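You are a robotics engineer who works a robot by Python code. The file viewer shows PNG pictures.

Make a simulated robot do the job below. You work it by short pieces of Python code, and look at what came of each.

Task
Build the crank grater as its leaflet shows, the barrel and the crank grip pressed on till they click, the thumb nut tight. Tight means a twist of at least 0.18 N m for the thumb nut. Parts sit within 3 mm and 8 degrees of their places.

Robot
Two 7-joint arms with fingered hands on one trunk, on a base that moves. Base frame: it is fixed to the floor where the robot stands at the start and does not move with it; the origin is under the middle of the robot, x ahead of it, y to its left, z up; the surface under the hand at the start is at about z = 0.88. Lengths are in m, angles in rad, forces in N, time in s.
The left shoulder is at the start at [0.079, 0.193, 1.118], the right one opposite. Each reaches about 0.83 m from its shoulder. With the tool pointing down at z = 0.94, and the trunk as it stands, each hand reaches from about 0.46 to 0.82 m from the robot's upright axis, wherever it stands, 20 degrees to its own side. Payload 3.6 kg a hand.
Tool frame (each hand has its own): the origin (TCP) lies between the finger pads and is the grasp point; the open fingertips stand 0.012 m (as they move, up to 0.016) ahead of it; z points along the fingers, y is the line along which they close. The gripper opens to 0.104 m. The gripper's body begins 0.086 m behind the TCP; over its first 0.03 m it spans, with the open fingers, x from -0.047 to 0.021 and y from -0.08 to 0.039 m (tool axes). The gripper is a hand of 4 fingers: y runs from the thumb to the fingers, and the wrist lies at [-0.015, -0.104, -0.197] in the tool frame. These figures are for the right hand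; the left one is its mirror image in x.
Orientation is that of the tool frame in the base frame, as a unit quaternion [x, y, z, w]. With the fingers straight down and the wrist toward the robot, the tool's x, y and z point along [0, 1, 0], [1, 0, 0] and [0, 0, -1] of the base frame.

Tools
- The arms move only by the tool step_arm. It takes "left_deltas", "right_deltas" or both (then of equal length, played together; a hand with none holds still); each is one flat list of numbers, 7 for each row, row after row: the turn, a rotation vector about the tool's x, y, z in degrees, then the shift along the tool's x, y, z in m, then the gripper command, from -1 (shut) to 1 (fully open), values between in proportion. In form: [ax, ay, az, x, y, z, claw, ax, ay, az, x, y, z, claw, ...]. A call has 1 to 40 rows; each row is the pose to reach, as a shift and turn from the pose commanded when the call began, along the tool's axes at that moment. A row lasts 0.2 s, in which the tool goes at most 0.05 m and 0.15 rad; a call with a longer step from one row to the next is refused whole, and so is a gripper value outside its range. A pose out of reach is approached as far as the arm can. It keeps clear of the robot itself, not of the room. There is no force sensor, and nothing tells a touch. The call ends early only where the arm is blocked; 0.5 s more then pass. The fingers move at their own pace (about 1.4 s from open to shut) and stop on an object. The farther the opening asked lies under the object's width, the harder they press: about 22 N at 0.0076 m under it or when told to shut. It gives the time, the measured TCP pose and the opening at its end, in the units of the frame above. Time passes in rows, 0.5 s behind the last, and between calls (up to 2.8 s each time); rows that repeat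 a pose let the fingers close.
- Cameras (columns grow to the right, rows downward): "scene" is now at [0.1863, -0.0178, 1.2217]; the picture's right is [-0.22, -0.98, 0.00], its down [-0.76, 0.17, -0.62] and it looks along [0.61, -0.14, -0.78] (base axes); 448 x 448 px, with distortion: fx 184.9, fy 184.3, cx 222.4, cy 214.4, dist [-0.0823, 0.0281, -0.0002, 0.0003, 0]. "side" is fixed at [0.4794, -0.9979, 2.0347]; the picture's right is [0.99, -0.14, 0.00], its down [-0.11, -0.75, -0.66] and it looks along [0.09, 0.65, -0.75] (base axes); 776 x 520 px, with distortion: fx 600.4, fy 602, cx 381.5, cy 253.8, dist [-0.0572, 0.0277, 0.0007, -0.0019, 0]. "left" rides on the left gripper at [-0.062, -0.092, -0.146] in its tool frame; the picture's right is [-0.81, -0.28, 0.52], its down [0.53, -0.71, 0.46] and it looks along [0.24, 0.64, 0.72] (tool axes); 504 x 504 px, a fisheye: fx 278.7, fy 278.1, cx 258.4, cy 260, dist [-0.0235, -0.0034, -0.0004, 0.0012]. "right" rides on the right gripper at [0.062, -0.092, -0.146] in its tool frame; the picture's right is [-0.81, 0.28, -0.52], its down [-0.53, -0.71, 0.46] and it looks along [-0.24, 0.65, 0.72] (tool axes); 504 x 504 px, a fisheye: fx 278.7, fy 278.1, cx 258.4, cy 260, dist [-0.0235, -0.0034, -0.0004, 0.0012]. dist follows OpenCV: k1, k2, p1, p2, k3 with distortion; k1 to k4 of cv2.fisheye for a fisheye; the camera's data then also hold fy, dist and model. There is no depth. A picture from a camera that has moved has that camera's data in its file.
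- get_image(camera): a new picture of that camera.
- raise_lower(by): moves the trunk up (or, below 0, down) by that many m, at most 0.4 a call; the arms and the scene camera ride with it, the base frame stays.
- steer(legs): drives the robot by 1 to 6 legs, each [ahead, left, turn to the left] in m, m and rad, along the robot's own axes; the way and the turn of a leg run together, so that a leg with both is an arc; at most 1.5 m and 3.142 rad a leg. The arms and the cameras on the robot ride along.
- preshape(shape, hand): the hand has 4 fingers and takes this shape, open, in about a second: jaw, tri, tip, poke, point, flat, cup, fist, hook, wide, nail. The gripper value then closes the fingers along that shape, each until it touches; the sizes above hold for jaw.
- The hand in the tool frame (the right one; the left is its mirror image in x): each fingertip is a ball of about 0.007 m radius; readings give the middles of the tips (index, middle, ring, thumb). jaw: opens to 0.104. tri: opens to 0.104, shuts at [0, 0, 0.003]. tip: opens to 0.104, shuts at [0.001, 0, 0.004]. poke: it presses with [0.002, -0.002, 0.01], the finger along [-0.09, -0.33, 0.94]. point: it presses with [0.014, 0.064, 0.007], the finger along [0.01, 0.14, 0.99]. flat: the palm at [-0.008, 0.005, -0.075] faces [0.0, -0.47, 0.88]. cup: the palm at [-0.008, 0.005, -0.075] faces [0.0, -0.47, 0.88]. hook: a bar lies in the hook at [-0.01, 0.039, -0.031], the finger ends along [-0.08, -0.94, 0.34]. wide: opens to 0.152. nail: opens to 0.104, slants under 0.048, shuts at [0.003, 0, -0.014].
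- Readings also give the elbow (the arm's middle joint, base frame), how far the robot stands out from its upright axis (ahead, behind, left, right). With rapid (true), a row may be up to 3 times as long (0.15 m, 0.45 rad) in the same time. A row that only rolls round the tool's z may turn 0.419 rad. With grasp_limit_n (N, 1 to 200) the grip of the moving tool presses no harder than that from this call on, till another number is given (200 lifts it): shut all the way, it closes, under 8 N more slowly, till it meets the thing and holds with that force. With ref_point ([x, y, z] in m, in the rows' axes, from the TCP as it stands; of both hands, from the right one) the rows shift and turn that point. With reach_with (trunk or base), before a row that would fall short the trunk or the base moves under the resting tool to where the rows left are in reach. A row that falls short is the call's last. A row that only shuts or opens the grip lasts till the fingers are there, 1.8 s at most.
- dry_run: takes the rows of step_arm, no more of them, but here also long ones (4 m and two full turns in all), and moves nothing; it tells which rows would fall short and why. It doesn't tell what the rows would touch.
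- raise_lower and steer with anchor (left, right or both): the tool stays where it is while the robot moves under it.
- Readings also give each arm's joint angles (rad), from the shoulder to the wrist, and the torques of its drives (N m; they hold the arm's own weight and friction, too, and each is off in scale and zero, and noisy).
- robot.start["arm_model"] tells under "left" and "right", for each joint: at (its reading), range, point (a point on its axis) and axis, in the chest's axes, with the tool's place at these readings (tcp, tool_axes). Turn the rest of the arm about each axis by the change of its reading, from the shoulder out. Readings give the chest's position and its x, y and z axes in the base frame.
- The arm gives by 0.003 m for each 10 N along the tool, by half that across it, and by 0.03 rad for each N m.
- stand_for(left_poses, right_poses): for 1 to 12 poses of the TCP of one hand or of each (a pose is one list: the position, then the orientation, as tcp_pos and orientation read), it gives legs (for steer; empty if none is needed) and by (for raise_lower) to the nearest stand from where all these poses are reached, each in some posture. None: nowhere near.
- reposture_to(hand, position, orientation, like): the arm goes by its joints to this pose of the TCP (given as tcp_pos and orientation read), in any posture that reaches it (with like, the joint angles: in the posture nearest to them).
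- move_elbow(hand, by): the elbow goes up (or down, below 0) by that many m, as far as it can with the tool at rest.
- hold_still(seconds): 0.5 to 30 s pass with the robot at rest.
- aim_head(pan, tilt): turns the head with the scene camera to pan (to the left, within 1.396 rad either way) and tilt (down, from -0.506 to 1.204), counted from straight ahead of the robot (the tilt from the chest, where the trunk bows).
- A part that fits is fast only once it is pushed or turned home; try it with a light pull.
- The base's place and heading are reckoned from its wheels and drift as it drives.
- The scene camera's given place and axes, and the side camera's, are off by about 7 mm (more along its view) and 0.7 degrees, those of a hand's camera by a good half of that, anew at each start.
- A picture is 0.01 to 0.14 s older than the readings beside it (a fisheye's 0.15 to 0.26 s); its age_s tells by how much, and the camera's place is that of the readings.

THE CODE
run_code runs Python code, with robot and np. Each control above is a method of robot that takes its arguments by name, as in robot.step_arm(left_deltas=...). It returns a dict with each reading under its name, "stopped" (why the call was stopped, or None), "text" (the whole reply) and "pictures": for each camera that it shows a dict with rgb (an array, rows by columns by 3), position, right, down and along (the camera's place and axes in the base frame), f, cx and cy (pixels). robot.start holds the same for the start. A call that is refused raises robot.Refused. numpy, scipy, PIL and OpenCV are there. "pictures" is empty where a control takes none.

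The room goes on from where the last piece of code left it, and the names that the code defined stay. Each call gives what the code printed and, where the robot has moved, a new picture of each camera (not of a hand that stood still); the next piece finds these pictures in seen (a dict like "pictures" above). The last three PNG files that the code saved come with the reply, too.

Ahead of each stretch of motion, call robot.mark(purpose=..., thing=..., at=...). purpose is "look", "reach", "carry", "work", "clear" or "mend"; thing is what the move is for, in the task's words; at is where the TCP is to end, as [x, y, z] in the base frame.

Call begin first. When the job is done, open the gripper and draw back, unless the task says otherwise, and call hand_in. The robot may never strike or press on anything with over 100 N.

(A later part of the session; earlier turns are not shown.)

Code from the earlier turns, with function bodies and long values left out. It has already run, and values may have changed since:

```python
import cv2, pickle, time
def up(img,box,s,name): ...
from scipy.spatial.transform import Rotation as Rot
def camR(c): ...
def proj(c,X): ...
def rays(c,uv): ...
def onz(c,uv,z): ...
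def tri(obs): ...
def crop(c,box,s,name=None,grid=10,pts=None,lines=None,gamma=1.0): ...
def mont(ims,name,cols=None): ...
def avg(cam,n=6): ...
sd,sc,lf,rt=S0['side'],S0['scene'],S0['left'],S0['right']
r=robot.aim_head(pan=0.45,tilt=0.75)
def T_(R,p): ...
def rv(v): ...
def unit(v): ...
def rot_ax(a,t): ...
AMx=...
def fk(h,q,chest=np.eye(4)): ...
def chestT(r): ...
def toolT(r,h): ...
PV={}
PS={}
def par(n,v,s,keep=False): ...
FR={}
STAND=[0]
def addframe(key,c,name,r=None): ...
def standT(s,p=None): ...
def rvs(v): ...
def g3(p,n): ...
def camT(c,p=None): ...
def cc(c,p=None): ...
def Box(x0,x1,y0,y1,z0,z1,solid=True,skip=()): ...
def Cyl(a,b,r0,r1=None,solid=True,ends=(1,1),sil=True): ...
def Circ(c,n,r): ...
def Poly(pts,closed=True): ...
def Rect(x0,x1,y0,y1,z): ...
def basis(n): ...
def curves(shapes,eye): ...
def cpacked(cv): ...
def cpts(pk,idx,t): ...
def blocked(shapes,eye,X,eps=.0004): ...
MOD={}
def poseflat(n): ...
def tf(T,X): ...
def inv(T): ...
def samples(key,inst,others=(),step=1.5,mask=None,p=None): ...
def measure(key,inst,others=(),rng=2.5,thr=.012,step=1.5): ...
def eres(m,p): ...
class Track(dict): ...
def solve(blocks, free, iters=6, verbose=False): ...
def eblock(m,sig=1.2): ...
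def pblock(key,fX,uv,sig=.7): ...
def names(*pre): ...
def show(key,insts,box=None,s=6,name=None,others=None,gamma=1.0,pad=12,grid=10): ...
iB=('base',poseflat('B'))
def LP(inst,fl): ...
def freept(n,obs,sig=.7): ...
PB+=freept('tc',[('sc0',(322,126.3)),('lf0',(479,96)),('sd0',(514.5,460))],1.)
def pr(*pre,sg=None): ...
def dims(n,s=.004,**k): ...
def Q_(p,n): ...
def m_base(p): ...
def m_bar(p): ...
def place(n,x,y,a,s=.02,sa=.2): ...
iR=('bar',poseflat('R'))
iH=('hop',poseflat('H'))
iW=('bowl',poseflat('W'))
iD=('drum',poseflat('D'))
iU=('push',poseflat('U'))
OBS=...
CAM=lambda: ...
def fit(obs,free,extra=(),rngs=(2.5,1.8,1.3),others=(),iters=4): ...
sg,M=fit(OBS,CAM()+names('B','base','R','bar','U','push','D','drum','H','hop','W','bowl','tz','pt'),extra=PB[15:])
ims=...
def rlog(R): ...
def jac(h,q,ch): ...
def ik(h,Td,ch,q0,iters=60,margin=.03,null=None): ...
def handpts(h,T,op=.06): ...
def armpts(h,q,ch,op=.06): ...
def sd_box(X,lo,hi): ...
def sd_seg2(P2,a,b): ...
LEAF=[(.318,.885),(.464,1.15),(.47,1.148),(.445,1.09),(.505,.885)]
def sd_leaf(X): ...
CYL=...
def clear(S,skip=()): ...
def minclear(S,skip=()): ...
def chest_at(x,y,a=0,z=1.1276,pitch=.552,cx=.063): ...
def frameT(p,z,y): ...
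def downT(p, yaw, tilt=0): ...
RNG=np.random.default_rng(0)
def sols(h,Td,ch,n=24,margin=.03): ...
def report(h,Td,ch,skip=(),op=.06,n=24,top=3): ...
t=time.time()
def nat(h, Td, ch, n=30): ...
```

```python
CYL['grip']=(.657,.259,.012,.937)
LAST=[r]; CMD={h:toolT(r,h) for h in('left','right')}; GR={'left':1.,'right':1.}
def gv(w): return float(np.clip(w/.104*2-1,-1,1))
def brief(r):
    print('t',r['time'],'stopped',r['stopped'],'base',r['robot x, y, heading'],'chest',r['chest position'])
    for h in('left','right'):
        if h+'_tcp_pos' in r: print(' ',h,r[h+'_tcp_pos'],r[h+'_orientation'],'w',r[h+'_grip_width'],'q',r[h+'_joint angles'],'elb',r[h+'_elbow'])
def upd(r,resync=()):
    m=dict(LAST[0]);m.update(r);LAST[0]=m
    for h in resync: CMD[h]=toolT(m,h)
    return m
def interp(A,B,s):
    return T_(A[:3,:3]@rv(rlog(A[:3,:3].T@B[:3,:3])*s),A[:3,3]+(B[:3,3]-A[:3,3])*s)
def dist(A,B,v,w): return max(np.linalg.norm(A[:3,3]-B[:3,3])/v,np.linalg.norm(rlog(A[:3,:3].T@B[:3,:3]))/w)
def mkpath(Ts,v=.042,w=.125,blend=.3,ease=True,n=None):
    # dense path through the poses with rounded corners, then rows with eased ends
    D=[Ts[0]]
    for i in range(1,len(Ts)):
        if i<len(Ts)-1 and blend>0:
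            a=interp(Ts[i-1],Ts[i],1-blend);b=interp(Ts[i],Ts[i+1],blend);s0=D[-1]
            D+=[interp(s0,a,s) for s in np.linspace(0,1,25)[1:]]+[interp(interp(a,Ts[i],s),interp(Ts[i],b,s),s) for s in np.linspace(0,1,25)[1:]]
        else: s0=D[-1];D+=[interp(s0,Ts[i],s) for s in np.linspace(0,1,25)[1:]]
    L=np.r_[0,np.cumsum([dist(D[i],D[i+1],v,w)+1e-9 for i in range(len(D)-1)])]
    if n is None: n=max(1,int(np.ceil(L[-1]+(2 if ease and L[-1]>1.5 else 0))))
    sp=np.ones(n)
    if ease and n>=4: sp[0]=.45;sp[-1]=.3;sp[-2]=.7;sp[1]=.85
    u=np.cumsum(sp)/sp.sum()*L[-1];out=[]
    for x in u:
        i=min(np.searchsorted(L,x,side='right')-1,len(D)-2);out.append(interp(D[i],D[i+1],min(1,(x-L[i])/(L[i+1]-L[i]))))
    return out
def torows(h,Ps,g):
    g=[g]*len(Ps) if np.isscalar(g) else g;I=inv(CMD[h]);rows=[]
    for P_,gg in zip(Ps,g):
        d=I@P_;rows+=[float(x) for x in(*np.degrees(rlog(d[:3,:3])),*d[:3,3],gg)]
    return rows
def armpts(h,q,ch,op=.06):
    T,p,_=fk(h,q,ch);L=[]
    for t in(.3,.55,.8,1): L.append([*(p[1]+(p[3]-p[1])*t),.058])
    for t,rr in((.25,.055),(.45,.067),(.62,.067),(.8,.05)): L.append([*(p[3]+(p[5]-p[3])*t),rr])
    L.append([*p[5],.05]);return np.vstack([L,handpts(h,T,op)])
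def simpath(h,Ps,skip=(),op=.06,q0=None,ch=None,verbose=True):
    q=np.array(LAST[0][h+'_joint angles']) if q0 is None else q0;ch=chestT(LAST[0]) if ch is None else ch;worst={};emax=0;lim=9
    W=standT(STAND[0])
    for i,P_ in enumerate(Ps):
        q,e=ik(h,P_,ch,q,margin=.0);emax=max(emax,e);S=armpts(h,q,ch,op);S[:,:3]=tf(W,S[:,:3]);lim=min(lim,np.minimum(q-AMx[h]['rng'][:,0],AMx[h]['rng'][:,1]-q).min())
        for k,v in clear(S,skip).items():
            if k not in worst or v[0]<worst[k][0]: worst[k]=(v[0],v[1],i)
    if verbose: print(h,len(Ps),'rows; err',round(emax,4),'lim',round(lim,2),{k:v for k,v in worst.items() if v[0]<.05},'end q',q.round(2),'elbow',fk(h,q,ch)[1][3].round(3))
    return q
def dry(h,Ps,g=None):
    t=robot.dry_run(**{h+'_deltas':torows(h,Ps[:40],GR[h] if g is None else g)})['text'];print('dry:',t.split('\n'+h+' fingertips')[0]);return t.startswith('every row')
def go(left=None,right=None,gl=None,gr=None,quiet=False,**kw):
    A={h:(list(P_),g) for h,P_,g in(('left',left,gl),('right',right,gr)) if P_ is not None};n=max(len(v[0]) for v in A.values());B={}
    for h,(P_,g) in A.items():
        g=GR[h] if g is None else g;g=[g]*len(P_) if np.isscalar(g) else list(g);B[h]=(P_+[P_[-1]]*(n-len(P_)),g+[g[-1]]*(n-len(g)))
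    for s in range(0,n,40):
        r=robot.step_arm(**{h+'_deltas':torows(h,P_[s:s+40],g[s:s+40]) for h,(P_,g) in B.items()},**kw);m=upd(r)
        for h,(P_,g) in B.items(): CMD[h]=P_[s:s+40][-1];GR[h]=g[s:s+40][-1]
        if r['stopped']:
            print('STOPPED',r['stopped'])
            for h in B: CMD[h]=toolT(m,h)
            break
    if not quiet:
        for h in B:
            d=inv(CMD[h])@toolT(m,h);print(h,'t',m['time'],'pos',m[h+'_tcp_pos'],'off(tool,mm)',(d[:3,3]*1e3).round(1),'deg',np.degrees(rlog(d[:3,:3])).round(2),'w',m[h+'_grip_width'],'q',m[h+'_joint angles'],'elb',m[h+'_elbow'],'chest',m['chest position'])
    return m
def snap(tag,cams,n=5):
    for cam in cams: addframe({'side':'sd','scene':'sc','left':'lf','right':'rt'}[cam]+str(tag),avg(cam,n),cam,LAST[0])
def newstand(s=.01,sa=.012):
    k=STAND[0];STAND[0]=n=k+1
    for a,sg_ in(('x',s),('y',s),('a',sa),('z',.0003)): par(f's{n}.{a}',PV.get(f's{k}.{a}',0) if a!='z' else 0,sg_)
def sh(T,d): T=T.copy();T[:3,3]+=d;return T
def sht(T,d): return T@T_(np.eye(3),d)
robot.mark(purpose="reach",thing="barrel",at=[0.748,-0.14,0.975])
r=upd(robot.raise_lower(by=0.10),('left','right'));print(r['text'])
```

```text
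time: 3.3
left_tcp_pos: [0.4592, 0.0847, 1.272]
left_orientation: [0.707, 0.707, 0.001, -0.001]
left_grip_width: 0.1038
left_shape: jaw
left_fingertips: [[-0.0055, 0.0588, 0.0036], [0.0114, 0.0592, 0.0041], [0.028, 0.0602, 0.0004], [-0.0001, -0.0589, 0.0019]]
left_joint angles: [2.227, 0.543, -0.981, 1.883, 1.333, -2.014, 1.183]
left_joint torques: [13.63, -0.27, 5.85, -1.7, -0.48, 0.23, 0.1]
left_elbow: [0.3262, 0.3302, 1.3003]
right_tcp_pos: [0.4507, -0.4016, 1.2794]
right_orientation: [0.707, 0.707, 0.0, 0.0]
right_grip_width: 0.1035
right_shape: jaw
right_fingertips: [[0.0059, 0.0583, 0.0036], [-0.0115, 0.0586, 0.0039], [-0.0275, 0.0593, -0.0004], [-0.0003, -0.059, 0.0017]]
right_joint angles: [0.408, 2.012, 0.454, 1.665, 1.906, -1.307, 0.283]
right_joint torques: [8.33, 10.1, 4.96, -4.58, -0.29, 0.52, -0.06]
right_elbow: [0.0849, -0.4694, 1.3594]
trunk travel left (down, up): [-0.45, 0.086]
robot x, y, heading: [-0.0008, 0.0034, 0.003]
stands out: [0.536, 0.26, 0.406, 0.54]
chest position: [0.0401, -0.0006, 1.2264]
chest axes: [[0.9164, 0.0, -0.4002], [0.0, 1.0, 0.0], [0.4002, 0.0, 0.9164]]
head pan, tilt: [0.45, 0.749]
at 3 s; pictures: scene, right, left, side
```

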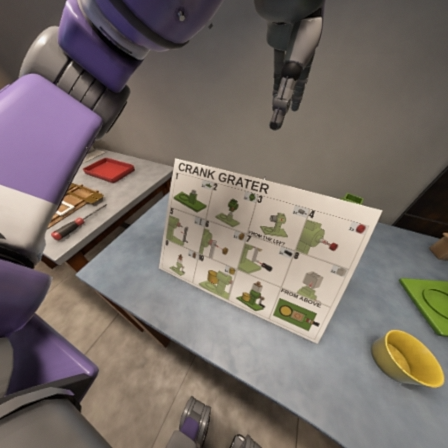

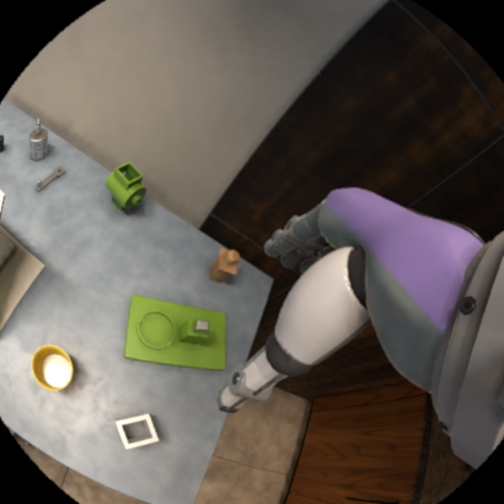

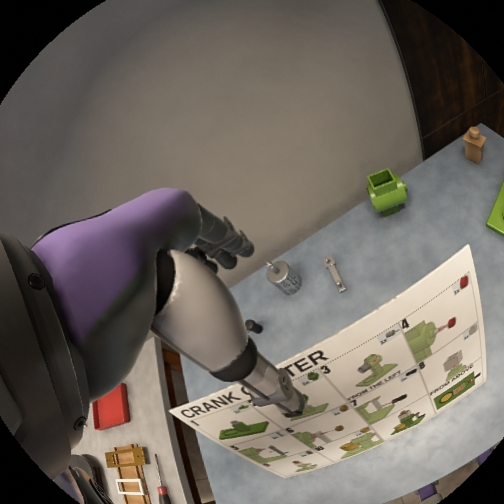

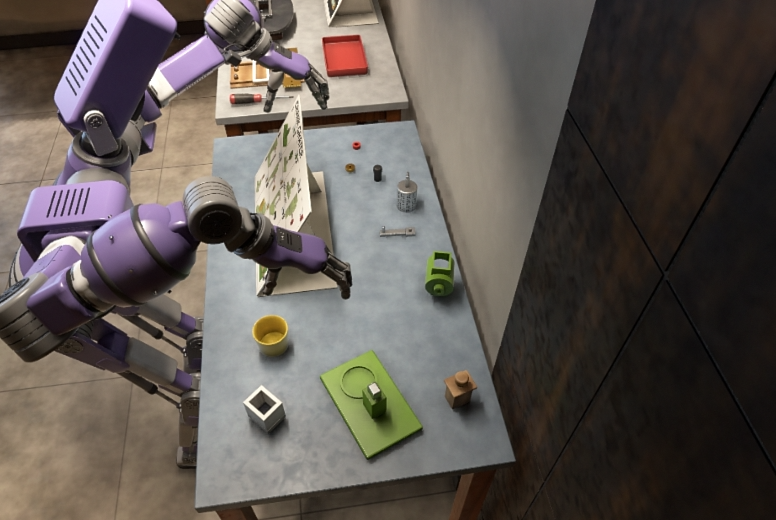

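```python
snap(2,['scene','left','right','side'])
print('cab floor',onz(cc('rt0'),[(322,400),(303,503),(283,385)],0),onz(cc('rt2'),[(313,401),(296,503)],0))
print('cab vertical',rays(cc('rt0'),[(325,400),(380,385),(445,455),(440,500)]))
crop(FR['rt2'],(240,330,504,504),4,'a.png',grid=20,gamma=.7)
crop(FR['sd2'],(40,290,220,480),5,'b.png',grid=20,gamma=.8)
crop(FR['sc2'],(40,250,300,448),4,'c.png',grid=20,gamma=.8)
```

```text
cab floor [[ 0.8473 -1.5221  0.    ]
 [ 0.1461 -1.5871  0.    ]
 [ 0.8398 -1.2021  0.    ]] [[ 0.8547 -1.5369  0.    ]
 [ 0.1268 -1.6247  0.    ]]
cab vertical [[ 0.2675 -0.6483 -0.7129]
 [ 0.3331 -0.7565 -0.5628]
 [ 0.0803 -0.926  -0.3688]
 [-0.0779 -0.9291 -0.3615]]
at 3 s; pictures: a.png, b.png, c.png
```

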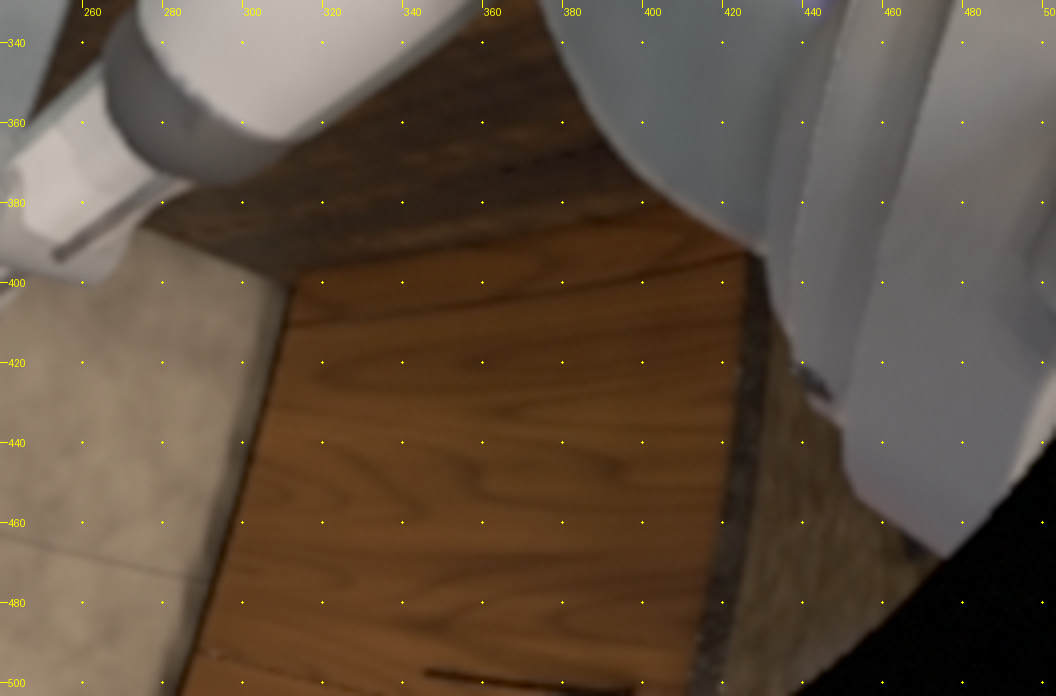

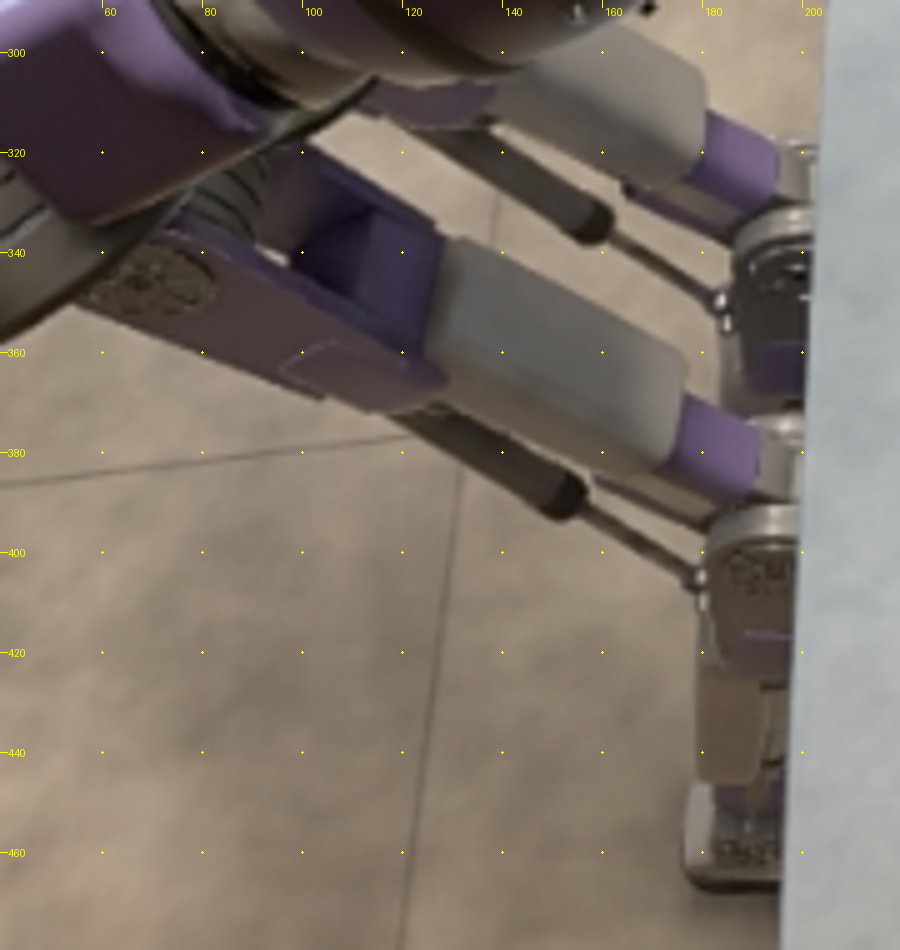

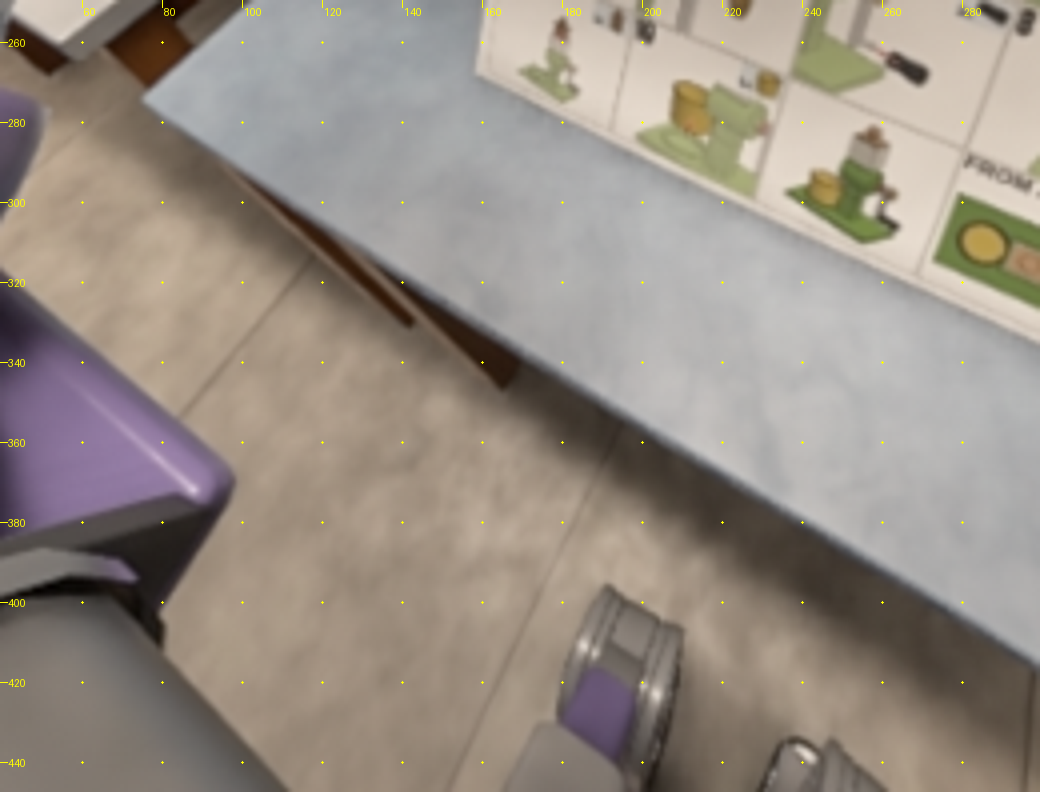

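```python
print('knee',[onz(cc('sc2'),(201,400),z)[0].round(3) for z in(.35,.45,.55)],'leg foot',onz(cc('sc2'),[(165,346),(142,330)],0))
print('knee top',tri([(cc('sc2'),(194,417)),(cc('sd2'),(194,326))]))
def barT(): return iR[1](PV,None)
def grasp_bar(dz=0):
    T=barT();return downT(tf(T,np.array([-.007,0,.090+dz])),PV['R.a']+np.pi/2)
ch=chestT(LAST[0]);ch2=sh(ch,(.06,-.10,0));A=sh(CMD['right'],(.06,-.10,0))
Ps=mkpath([A,sh(grasp_bar(.14),(-.03,-.03,0)),grasp_bar(.075)]);q=simpath('right',Ps,ch=ch2,op=.075)
q=simpath('right',mkpath([grasp_bar(.075),grasp_bar()]),ch=ch2,q0=q,op=.075)
print(np.linalg.norm(fk('right',q,ch2)[1][5]-fk('right',q,ch2)[1][1]))
S=armpts('left',LAST[0]['left_joint angles'],ch2,.104);print(clear(S))
```

```text
knee [array([0.114, 0.112, 0.35 ]), array([0.118, 0.105, 0.45 ]), array([0.122, 0.097, 0.55 ])] leg foot [[0.2147 0.4615 0.    ]
 [0.2184 0.6521 0.    ]]
knee top (array([0.0739, 0.1   , 0.5082]), [array([-0.4,  2.1]), array([ 1.4, -0.4])])
right 14 rows; err 0.1965 lim 0.0 {} end q [-0.92  2.57  1.31  1.34  1.19 -1.3   1.51] elbow [ 0.39  -0.44   1.276]
right 4 rows; err 0.2313 lim 0.0 {'wall': (0.037, 9, 3), 'bar': (0.026, 9, 0)} end q [-1.15  2.57  1.82  1.51  0.77 -1.29  1.25] elbow [ 0.395 -0.439  1.227]
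0.47691756036511507
{'leaf': (0.113, 3), 'wall': (0.237, 14), 'table': (0.3, 0), 'bar': (0.316, 9), 'push': (0.492, 9), 'hop': (0.495, 12), 'bowl': (0.385, 12), 'drum': (0.31, 11), 'grip': (0.39, 3), 'post': (0.479, 9)}
at 3 s; pictures: none, as the robot has not moved
```

```python
def nullstep(h,q,ch,gain=.15):
    R_=AMx[h]['rng'];lo,hi=R_[:,0],R_[:,1];g=np.exp(-(q-lo)/.25)-np.exp(-(hi-q)/.25)+.1*(np.array([.9,.9,0,1.4,0,0,0])-q)*np.array([1,1,1,0,.3,.3,.3])
    T,J,_=jac(h,q,ch);n=np.linalg.svd(J)[2][-1];return q+n*np.clip(gain*3*(n@g),-gain,gain)
def simpath(h,Ps,skip=(),op=.06,q0=None,ch=None,verbose=True,gain=.15):
    q=np.array(LAST[0][h+'_joint angles']) if q0 is None else q0;ch=chestT(LAST[0]) if ch is None else ch;worst={};emax=0;lim=(9,0,0)
    W=standT(STAND[0])
    for i,P_ in enumerate(Ps):
        q,e=ik(h,P_,ch,nullstep(h,q,ch,gain),margin=.0);emax=max(emax,e);S=armpts(h,q,ch,op);S[:,:3]=tf(W,S[:,:3]);l=np.minimum(q-AMx[h]['rng'][:,0],AMx[h]['rng'][:,1]-q)
        if l.min()<lim[0]: lim=(round(float(l.min()),2),int(l.argmin())+1,i)
        for k,v in clear(S,skip).items():
            if k not in worst or v[0]<worst[k][0]: worst[k]=(v[0],v[1],i)
    if verbose: print(h,len(Ps),'rows; err',round(emax,4),'lim',lim,{k:v for k,v in worst.items() if v[0]<.05},'end q',q.round(2),'elbow',fk(h,q,ch)[1][3].round(3))
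    return q
def drive(legs,**kw):
    r=upd(robot.steer(legs=legs,**kw),('left','right'));newstand();brief(r);return r
r=drive([[0.06,-0.10,0.0]])
r=upd(robot.aim_head(pan=-0.35,tilt=0.72))
snap(3,['scene','right','left'])
Ps=mkpath([CMD['right'],sh(grasp_bar(.14),(-.03,-.03,0)),grasp_bar(.075)]);q=simpath('right',Ps,op=.075);dry('right',Ps)
dry('right',Ps+mkpath([grasp_bar(.075),grasp_bar()]))
```

```text
t 4.7 stopped None base [0.0593, -0.102, -0.002] chest [0.0997, -0.1058, 1.226]
  left [0.519, -0.0219, 1.2729] [0.708, 0.706, 0.001, -0.001] w 0.1038 q [2.229, 0.541, -0.983, 1.883, 1.333, -2.016, 1.185] elb [0.3842, 0.2276, 1.3009]
  right [0.5091, -0.5063, 1.2797] [0.708, 0.707, 0.0, -0.001] w 0.1035 q [0.408, 2.012, 0.454, 1.663, 1.908, -1.309, 0.283] elb [0.1413, -0.5742, 1.3634]
right 15 rows; err 0.1561 lim (0.0, 2, 7) {} end q [-1.15  2.57  1.95  1.56  0.76 -1.46  1.22] elbow [ 0.392 -0.444  1.23 ]
dry: right hand would fall short: row 10, 11, 12, 13, 14, 15 (row 10: joint 2 at its end (1 is at the shoulder); short by 0.01 m and 0.0 rad; another posture of the arm reaches the last pose; with reach_with the robot looks for a place from which the rows are in reach)
dry: right hand would fall short: row 10, 11, 12, 13, 14, 15, 16, 17, 18, 19 (row 10: joint 2 at its end (1 is at the shoulder); short by 0.01 m and 0.0 rad; another posture of the arm reaches the last pose; with reach_with the robot looks for a place from which the rows are in reach)
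at 6 s; pictures: scene, right, left, side
```

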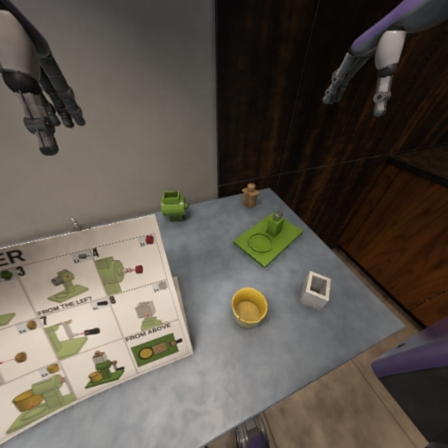

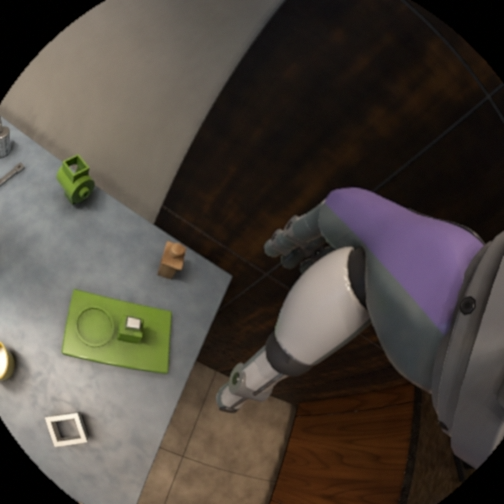

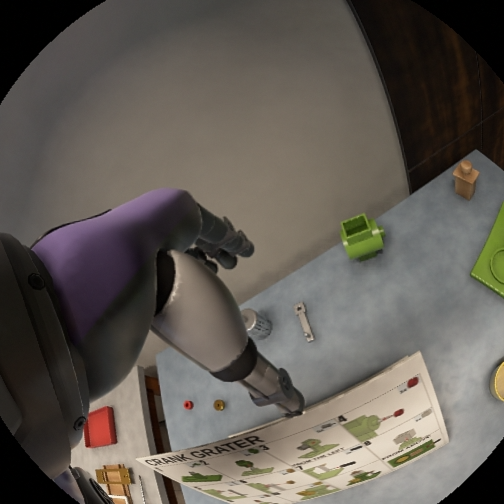

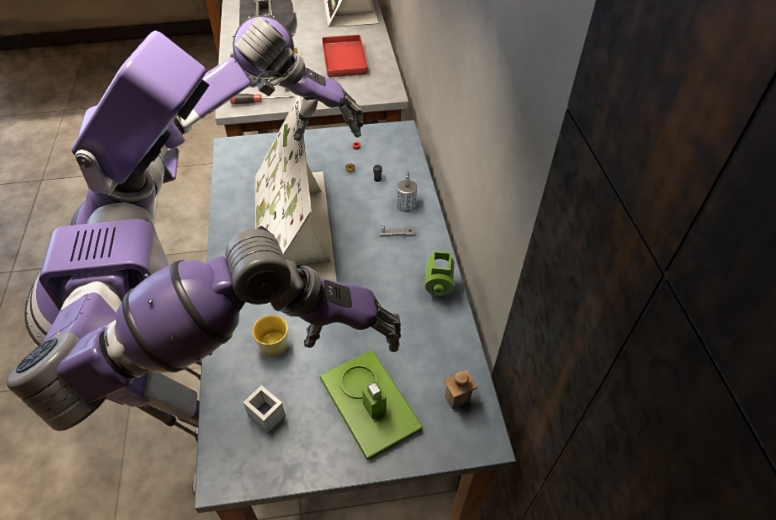

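```python
def family(h,Td,ch,n=60,margin=.05,br=-1):
    S=[q for q in sols(h,Td,ch,n,margin) if br==0 or q[5]*br>0];S.sort(key=lambda q:q[2]);out=[]
    for q in S:
        if not out or min(np.abs(q-o).max() for o in out)>.2: out.append(q)
    return out
def showfam(h,Td,ch,skip=(),op=.06,br=-1,n=60):
    F=family(h,Td,ch,n,br=br)
    for q in F: print('  ',q.round(2),'elb',fk(h,q,ch)[1][3].round(2),minclear(armpts(h,q,ch,op),skip),'leaf',clear(armpts(h,q,ch,op))['leaf'][0])
    return F
def simjoint(h,q1,q0=None,ch=None,skip=(),op=.104):
    q0=np.array(LAST[0][h+'_joint angles']) if q0 is None else q0;ch=chestT(LAST[0]) if ch is None else ch
    for s in np.linspace(0,1,11):
        q=q0+(q1-q0)*s;T=fk(h,q,ch)[0];print('  ',T[:3,3].round(3),T[:3,2].round(2),minclear(armpts(h,q,ch,op),skip))
ch=chestT(LAST[0])
F=showfam('right',grasp_bar(.075),ch)
print();F2=showfam('right',grasp_bar(0),ch,('bar',))
```

```text
[ 2.42 -0.02 -2.46  0.98  1.84 -0.87  1.22] elb [ 0.41 -0.27  1.33] ('wall', 0.029, 13) leaf 0.103
   [ 1.98  0.16 -1.45  0.98  0.92 -1.37  1.12] elb [ 0.43 -0.32  1.22] ('wall', 0.029, 13) leaf 0.088
   [ 1.87  0.13 -1.2   0.98  0.72 -1.46  1.03] elb [ 0.43 -0.31  1.19] ('wall', 0.029, 13) leaf 0.078
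   [ 1.72  0.04 -0.84  0.98  0.39 -1.56  0.87] elb [ 0.42 -0.29  1.15] ('wall', 0.029, 13) leaf 0.058
   [ 1.64 -0.05 -0.63  0.98  0.17 -1.6   0.76] elb [ 0.42 -0.27  1.14] ('wall', 0.029, 13) leaf 0.043
   [ 1.55 -0.25 -0.2   0.98 -0.27 -1.58  0.51] elb [ 0.4  -0.21  1.12] ('leaf', 0.013, 5) leaf 0.013

   [ 2.29 -0.05 -2.52  0.98  1.74 -0.77  1.34] elb [ 0.42 -0.26  1.29] ('wall', 0.029, 13) leaf 0.064
   [ 1.83  0.15 -1.43  0.98  0.8  -1.29  1.16] elb [ 0.43 -0.32  1.17] ('wall', 0.029, 13) leaf 0.061
   [ 1.74  0.13 -1.23  0.98  0.64 -1.36  1.08] elb [ 0.42 -0.31  1.15] ('wall', 0.029, 13) leaf 0.058
   [ 1.64  0.08 -1.    0.98  0.44 -1.42  0.97] elb [ 0.42 -0.3   1.13] ('wall', 0.029, 13) leaf 0.052
   [ 1.54 -0.   -0.74  0.98  0.2  -1.46  0.84] elb [ 0.41 -0.28  1.1 ] ('wall', 0.029, 13) leaf 0.04
   [ 1.44 -0.17 -0.37  0.98 -0.15 -1.47  0.63] elb [ 0.39 -0.24  1.08] ('leaf', 0.019, 5) leaf 0.019
   [ 1.41 -0.28 -0.13  0.98 -0.37 -1.44  0.51] elb [ 0.38 -0.21  1.08] ('leaf', 0.003, 5) leaf 0.003
at 6 s; pictures: none, as the robot has not moved
```

```python
def handmask(key):
    c=FR[key]
    m=np.array([(262,246),(285,222),(320,200),(335,183),(400,195),(504,225),(504,504),(440,470),(420,392),(378,352),(368,335),(305,375),(270,405),(238,416),(214,410),(218,382),(265,330),(280,290),(300,268),(280,270)],float)
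    if c['name']=='left': m[:,0]=2*256-m[:,0]
    return [m.tolist()]
for k in('rt2','rt3','lf2','lf3'): FR[k]['mask']=handmask(k)
PV['bar.cw']=.003;PS['bar.cw']=(.003,.0002);PV['bar.hr']=.005;PS['bar.hr']=(.005,.0003);PV['bowl.w']=.0025;PS['bowl.w']=(.0025,.0002);PV['bowl.r1']=.0385
OBS2=[(k,i) for k in('rt2','rt3') for i in(iB,iR,iU,iH)]+[(k,i) for k in('lf2','lf3') for i in(iR,iU)]+[('sc3',i) for i in(iB,iR,iU,iH,iW)]+[('rt2',iW),('lf2',iD),('rt2',iD)]
FRP=lambda keys:[n for k in set(keys) for n in names(k)]
sg,M=fit(OBS2,names('s1')+FRP([k for k,i in OBS2]),rngs=(4,2.5));pr('s1',sg=sg)
OBS=OBS+OBS2
ALLP=lambda:CAM()+names('B','base','R','bar','U','push','D','drum','H','hop','W','bowl','tz','pt')+[n for n in PV if n[0]=='s' and n[1].isdigit()]
sg,M=fit(OBS,ALLP()+FRP([k for k,i in OBS]),extra=PB[15:],rngs=(1.8,1.3))
for n in [('side','scene','left','right'),('s1','tz','B','base'),('R','bar')]: pr(*n,sg=sg)
def W2O(T): return inv(standT(STAND[0]))@T
def O2W(T): return standT(STAND[0])@T
Tg=W2O(grasp_bar(.075));q1,e=ik('right',Tg,ch,[2.05,.15,-1.6,.98,1.05,-1.3,1.17]);print(q1,e)
simjoint('right',q1)
mont([show(k,[iR],s=400) for k in('sc3','rt3','lf3')]+[show(k,[iB],s=400) for k in('sc3','rt3','rt2')],'a.png',3)
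```

```text
s1.x=0.0009±0.0005, s1.y=-0.0023±0.0005, s1.a=0.0021±0.0010, s1.z=-0.0001±0.0003
side.r0=-0.0022±0.0021, side.t0=0.0051±0.0037, side.r1=0.0036±0.0026, side.t1=0.0052±0.0031, side.r2=-0.0005±0.0027, side.t2=-0.0008±0.0040, side.f=-0.0002±0.0019, scene.r0=-0.0031±0.0026, scene.t0=-0.0034±0.0021, scene.r1=0.0029±0.0028, scene.t1=0.0006±0.0020, scene.r2=0.0003±0.0026, scene.t2=-0.0084±0.0018, scene.f=-0.0007±0.0018, left.r0=-0.0001±0.0031, left.t0=0.0001±0.0021, left.r1=0.0014±0.0030, left.t1=0.0006±0.0019, left.r2=0.0021±0.0023, left.t2=0.0033±0.0022, left.f=0.0008±0.0018, right.r0=-0.0005±0.0024, right.t0=0.0024±0.0019, right.r1=-0.0016±0.0023, right.t1=0.0002±0.0020, right.r2=-0.0028±0.0022, right.t2=0.0010±0.0019, right.f=-0.0014±0.0016
tz=0.8825±0.0026, B.x=0.5565±0.0021, B.y=-0.4378±0.0021, B.a=-1.1985±0.0031, base.x0=-0.1268±0.0006, base.x1=0.0841±0.0005, base.w=0.0641±0.0003, base.h=0.0089±0.0006, base.px=0.0186±0.0004, base.py=0.0170±0.0003, base.ph=0.0701±0.0011, base.gx=0.0104±0.0004, base.gy=0.0089±0.0004, base.gh=0.0935±0.0011, base.rc=-0.0600±0.0040, base.ri=0.0320±0.0040, base.rh=0.0030±0.0040, s1.x=0.0023±0.0007, s1.y=-0.0032±0.0007, s1.a=0.0012±0.0013, s1.z=0.0001±0.0003
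bar.fx=0.0202±0.0006, bar.fy=0.0176±0.0006, bar.H=0.0552±0.0007, bar.R=0.0319±0.0002, bar.x0=-0.0358±0.0007, bar.x1=0.0394±0.0007, bar.cx0=-0.0252±0.0007, bar.cx1=0.0256±0.0007, bar.cy=0.0201±0.0002, bar.ct=0.1034±0.0007, bar.cw=0.0029±0.0002, bar.br=0.0122±0.0005, bar.bx=0.0452±0.0009, bar.ri=0.0262±0.0019, bar.hr=0.0049±0.0003, R.x=0.7512±0.0024, R.y=-0.1454±0.0021, R.a=-1.8310±0.0064
[ 2.048   0.1476 -1.602   0.9709  1.0526 -1.3005  1.1585] 4.448822562278636e-07
   [ 0.507 -0.506  1.281] [ 0. -0. -1.] ('wall', 0.25, 14)
   [ 0.505 -0.571  1.233] [ 0.03  0.19 -0.98] ('wall', 0.253, 13)
   [ 0.513 -0.601  1.166] [ 0.04  0.37 -0.93] ('post', 0.23, 9)
   [ 0.537 -0.593  1.095] [ 0.03  0.51 -0.86] ('post', 0.168, 12)
   [ 0.572 -0.551  1.031] [-0.02  0.61 -0.8 ] ('post', 0.091, 12)
   [ 0.612 -0.483  0.986] [-0.1   0.65 -0.76] ('post', 0.021, 12)
   [ 0.65  -0.401  0.962] [-0.18  0.63 -0.76] ('push', -0.032, 13)
   [ 0.681 -0.318  0.958] [-0.24  0.55 -0.8 ] ('push', 0.002, 17)
   [ 0.706 -0.244  0.97 ] [-0.24  0.4  -0.88] ('table', 0.047, 11)
   [ 0.728 -0.183  0.999] [-0.17  0.21 -0.96] ('bar', 0.002, 9)
   [ 0.751 -0.136  1.047] [ 0.  0. -1.] ('wall', 0.007, 13)
at 6 s; pictures: a.png
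```

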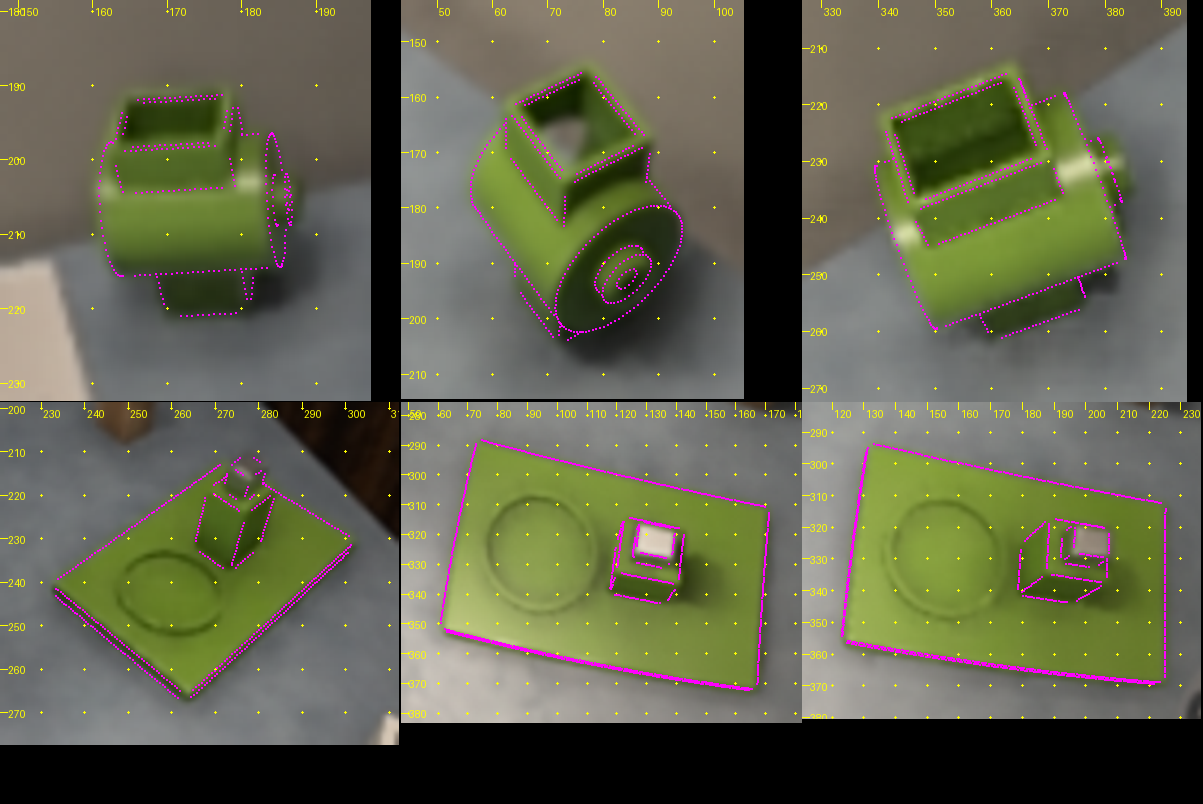

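```python
Tm=downT((.64,-.36,1.16),-.12)
F=showfam('right',Tm,ch)
q1,e=ik('right',Tm,ch,[1.9,.8,-1.35,1.35,1.5,-1.4,1.3]);print(q1,e,fk('right',q1,ch)[1][3])
simjoint('right',q1)
simpath('right',mkpath([Tm,W2O(grasp_bar(.11)),W2O(grasp_bar(.06))]),q0=q1,gain=0)
```

```text
[ 2.91  0.74 -2.48  1.67  1.7  -0.9   0.9 ] elb [ 0.28 -0.49  1.4 ] ('wall', 0.139, 13) leaf 0.229
   [ 1.95  0.89 -1.06  1.67  1.1  -1.61  0.77] elb [ 0.33 -0.52  1.22] ('wall', 0.139, 13) leaf 0.229
   [ 1.8   0.81 -0.83  1.67  0.99 -1.72  0.71] elb [ 0.35 -0.51  1.19] ('wall', 0.139, 13) leaf 0.229
   [ 1.68  0.72 -0.62  1.67  0.86 -1.83  0.62] elb [ 0.36 -0.49  1.17] ('wall', 0.139, 13) leaf 0.229
   [-0.14  2.52  0.47  1.67  1.84 -0.76  0.86] elb [ 0.27 -0.47  1.43] ('wall', 0.139, 13) leaf 0.229
   [ 1.65 -0.32  0.58  1.67 -0.68 -1.95 -0.57] elb [ 0.41 -0.21  1.14] ('leaf', 0.052, 3) leaf 0.052
   [-0.29  2.35  0.77  1.67  1.63 -0.98  0.91] elb [ 0.28 -0.5   1.38] ('wall', 0.139, 13) leaf 0.229
   [-0.92  2.2   1.69  1.67  1.26 -1.43  0.84] elb [ 0.32 -0.53  1.27] ('wall', 0.139, 13) leaf 0.229
   [-1.1   2.23  1.94  1.67  1.16 -1.55  0.8 ] elb [ 0.33 -0.53  1.24] ('wall', 0.139, 13) leaf 0.229
[ 2.1731  0.9356 -1.3887  1.6716  1.2348 -1.4626  0.8353] 1.455840799375691e-05 [ 0.3192 -0.5309  1.2622]
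   [ 0.507 -0.506  1.281] [ 0. -0. -1.] ('wall', 0.25, 14)
   [ 0.494 -0.548  1.256] [ 0.01  0.08 -1.  ] ('wall', 0.263, 13)
   [ 0.489 -0.572  1.224] [ 0.02  0.17 -0.99] ('post', 0.26, 9)
   [ 0.494 -0.578  1.189] [ 0.02  0.24 -0.97] ('post', 0.232, 9)
   [ 0.509 -0.567  1.157] [ 0.    0.31 -0.95] ('post', 0.199, 9)
   [ 0.53  -0.542  1.133] [-0.02  0.34 -0.94] ('post', 0.166, 9)
   [ 0.556 -0.507  1.119] [-0.05  0.34 -0.94] ('post', 0.142, 10)
   [ 0.581 -0.468  1.116] [-0.07  0.31 -0.95] ('post', 0.133, 10)
   [ 0.604 -0.427  1.122] [-0.07  0.24 -0.97] ('push', 0.128, 10)
   [ 0.624 -0.39   1.137] [-0.05  0.14 -0.99] ('wall', 0.132, 13)
   [ 0.64 -0.36  1.16] [ 0.  0. -1.] ('wall', 0.117, 13)
right 10 rows; err 0.0 lim (0.54, 2, 7) {'wall': (0.026, 13, 7), 'bar': (0.03, 10, 9)} end q [ 1.99  0.15 -1.54  0.98  0.98 -1.31  1.16] elbow [ 0.429 -0.315  1.221]
at 6 s; pictures: none, as the robot has not moved
```

```python
def repost(h,T,like):
    r=upd(robot.reposture_to(hand=h,position=[float(x) for x in T[:3,3]],orientation=[float(x) for x in Rot.from_matrix(T[:3,:3]).as_quat()],like=[float(x) for x in like]),(h,));brief(r);return r
robot.mark(purpose="reach",thing="barrel",at=[0.75,-0.136,0.973])
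r=repost('right',Tm,q1)
Ps=mkpath([CMD['right'],W2O(grasp_bar(.11)),W2O(grasp_bar(.055))]);simpath('right',Ps,gain=0)
if dry('right',Ps):
    m=go(right=Ps,gr=gv(.072));snap(4,['right','scene','left'])
    FR['rt4']['mask']=handmask('rt4');FR['lf4']['mask']=handmask('lf4')
    show('rt4',[iR],s=800,name='a.png',pad=40)
```

```text
t 9.7 stopped None base [0.0592, -0.1019, -0.002] chest [0.0982, -0.1038, 1.2251]
  left [0.5175, -0.0185, 1.274] [0.709, 0.706, 0.0, 0.0] w 0.1038 q [2.231, 0.541, -0.979, 1.881, 1.333, -2.016, 1.183] elb [0.3842, 0.2276, 1.3009]
  right [0.6401, -0.3606, 1.1609] [0.749, 0.662, 0.0, -0.003] w 0.1035 q [2.112, 0.927, -1.299, 1.67, 1.206, -1.506, 0.824] elb [0.3213, -0.5299, 1.2504]
right 10 rows; err 0.0 lim (0.5, 6, 0) {'wall': (0.026, 13, 7), 'bar': (0.025, 10, 9)} end q [ 1.95  0.15 -1.48  0.98  0.92 -1.33  1.14] elbow [ 0.429 -0.314  1.211]
dry: every row is in reach
right t 12.2 pos [0.751, -0.1342, 1.0245] off(tool,mm) [ 1.5 -0.1  2.9] deg [-0.27 -0.21 -0.12] w 0.0719 q [1.95, 0.147, -1.491, 0.976, 0.916, -1.325, 1.145] elb [0.4286, -0.313, 1.2102] chest [0.0984, -0.1033, 1.2262]
at 12 s; pictures: scene, right, side, a.png
```

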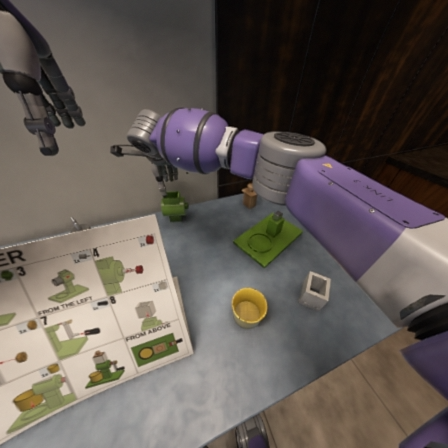

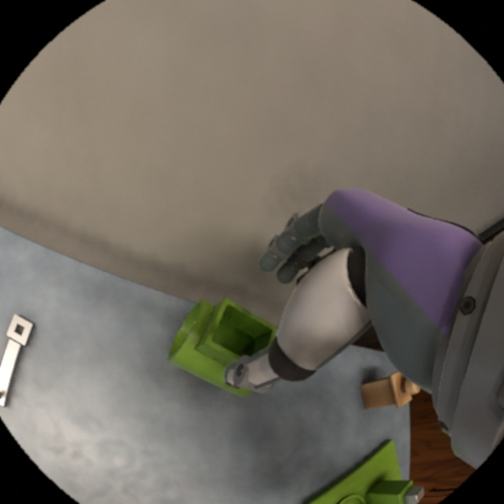

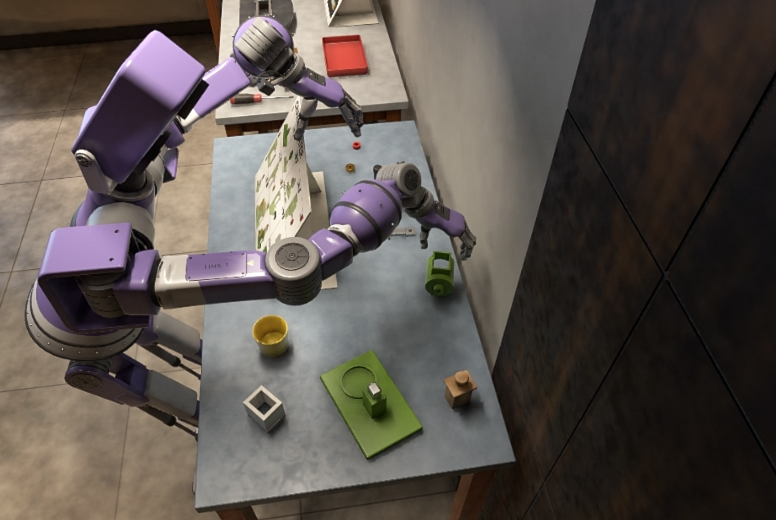

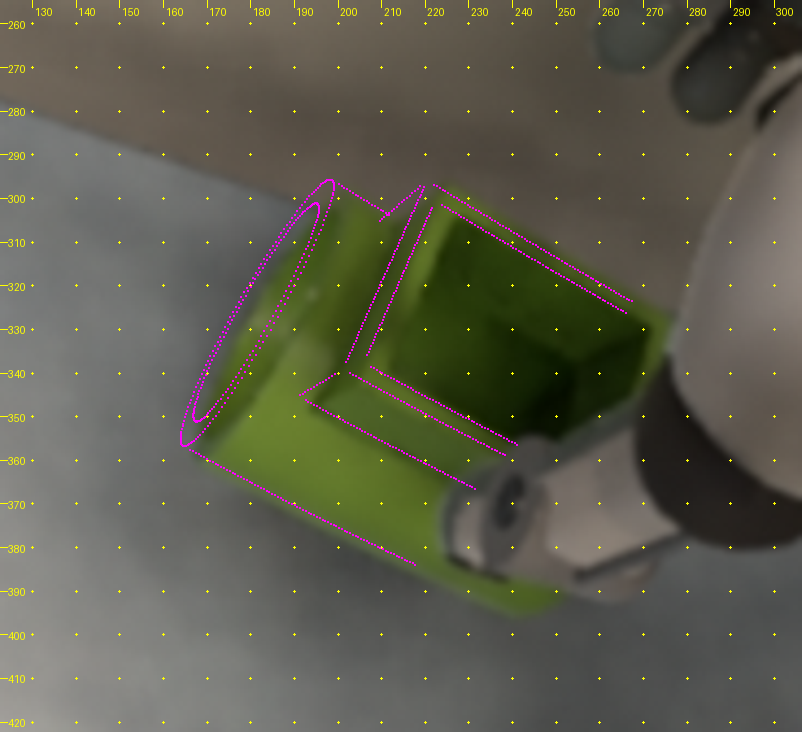

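```python
def handmask(key):
    c=FR[key];h=c['name'];rd=c['read'];mir=lambda m:(np.c_[2*257-m[:,0],m[:,1]] if h=='left' else m)
    polys=[mir(np.array([(316,205),(335,183),(400,195),(504,225),(504,504),(440,470),(420,395),(378,352),(368,330),(335,352),(305,378),(275,368),(270,345),(280,300),(296,275),(316,255)],float)).tolist()]
    tips=proj({k:c[k] for k in c},tf(c['tool'][h],np.array(rd[h+'_fingertips'])))
    for i,t in enumerate(tips):
        b=mir(np.array([(300.,358) if i==3 else (318.,228)]))[0];rr=21 if i==3 else 17;a=np.linspace(0,2*np.pi,12,endpoint=False);o=np.c_[np.cos(a),np.sin(a)]
        polys.append(cv2.convexHull(np.vstack([t+o*(rr-3),b+o*(rr+7)]).astype(np.float32))[:,0].tolist())
    return polys
for k in('rt2','rt3','rt4','lf2','lf3','lf4'): FR[k]['mask']=handmask(k)
dims('cr',hx=.0105,hy=.0105,hh=.009,sq=.004,L=.078,w=.007,h=.006,pl=.070,pr=.003,ph=.028,s=.002)
def m_cr(p):
    q=Q_(p,'cr')  # origin under the hole, x toward the pin
    return [Box(-q('hx'),q('hx'),-q('hy'),q('hy'),0,q('hh')),Rect(-q('sq'),q('sq'),-q('sq'),q('sq'),q('hh')),Box(0,q('L'),-q('w'),q('w'),0,q('h')),Cyl((q('pl'),0,q('h')),(q('pl'),0,q('ph')),q('pr'))]
MOD['cr']=m_cr;place('K',.7135,.0435,np.pi-.08);iK=('cr',poseflat('K'))
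pts4=[pblock('rt4',LP(iR,lambda p:(p['bar.cx0'],p['bar.cy'],p['bar.ct'])),(224.5,297.5),1.),pblock('rt4',LP(iR,lambda p:(p['bar.cx1'],p['bar.cy'],p['bar.ct'])),(277.5,327.5),1.),pblock('rt4',LP(iR,lambda p:(p['bar.cx0'],-p['bar.cy'],p['bar.ct'])),(205.5,341),1.),
 pblock('rt4',lambda p:g3(p,'pt.hole'),(19.5,328),.7)]
sg=solve([eblock(m) for m in M]+PB[15:]+pts4,ALLP()+FRP([k for k,i in OBS]+['rt4']),6)
print([b[0](PV).round(1) for b in pts4])
PV['K.x']=PV['pt.hole0'];PV['K.y']=PV['pt.hole1']
mont([show('rt4',[iR],s=400),show('rt4',[iK],s=400),show('rt4',[iU],s=400),show('rt4',[iB],s=400),show('lf0',[iK],s=400),show('lf3',[iK],s=400),show('sd0',[iK],s=400),show('rt0',[iK],s=400)],'a.png',3)
```

```text
[array([ 0.1, -0.1]), array([-1.7,  0.1]), array([ 0.1, -0. ]), array([0. , 0.1])]
at 12 s; pictures: a.png
```

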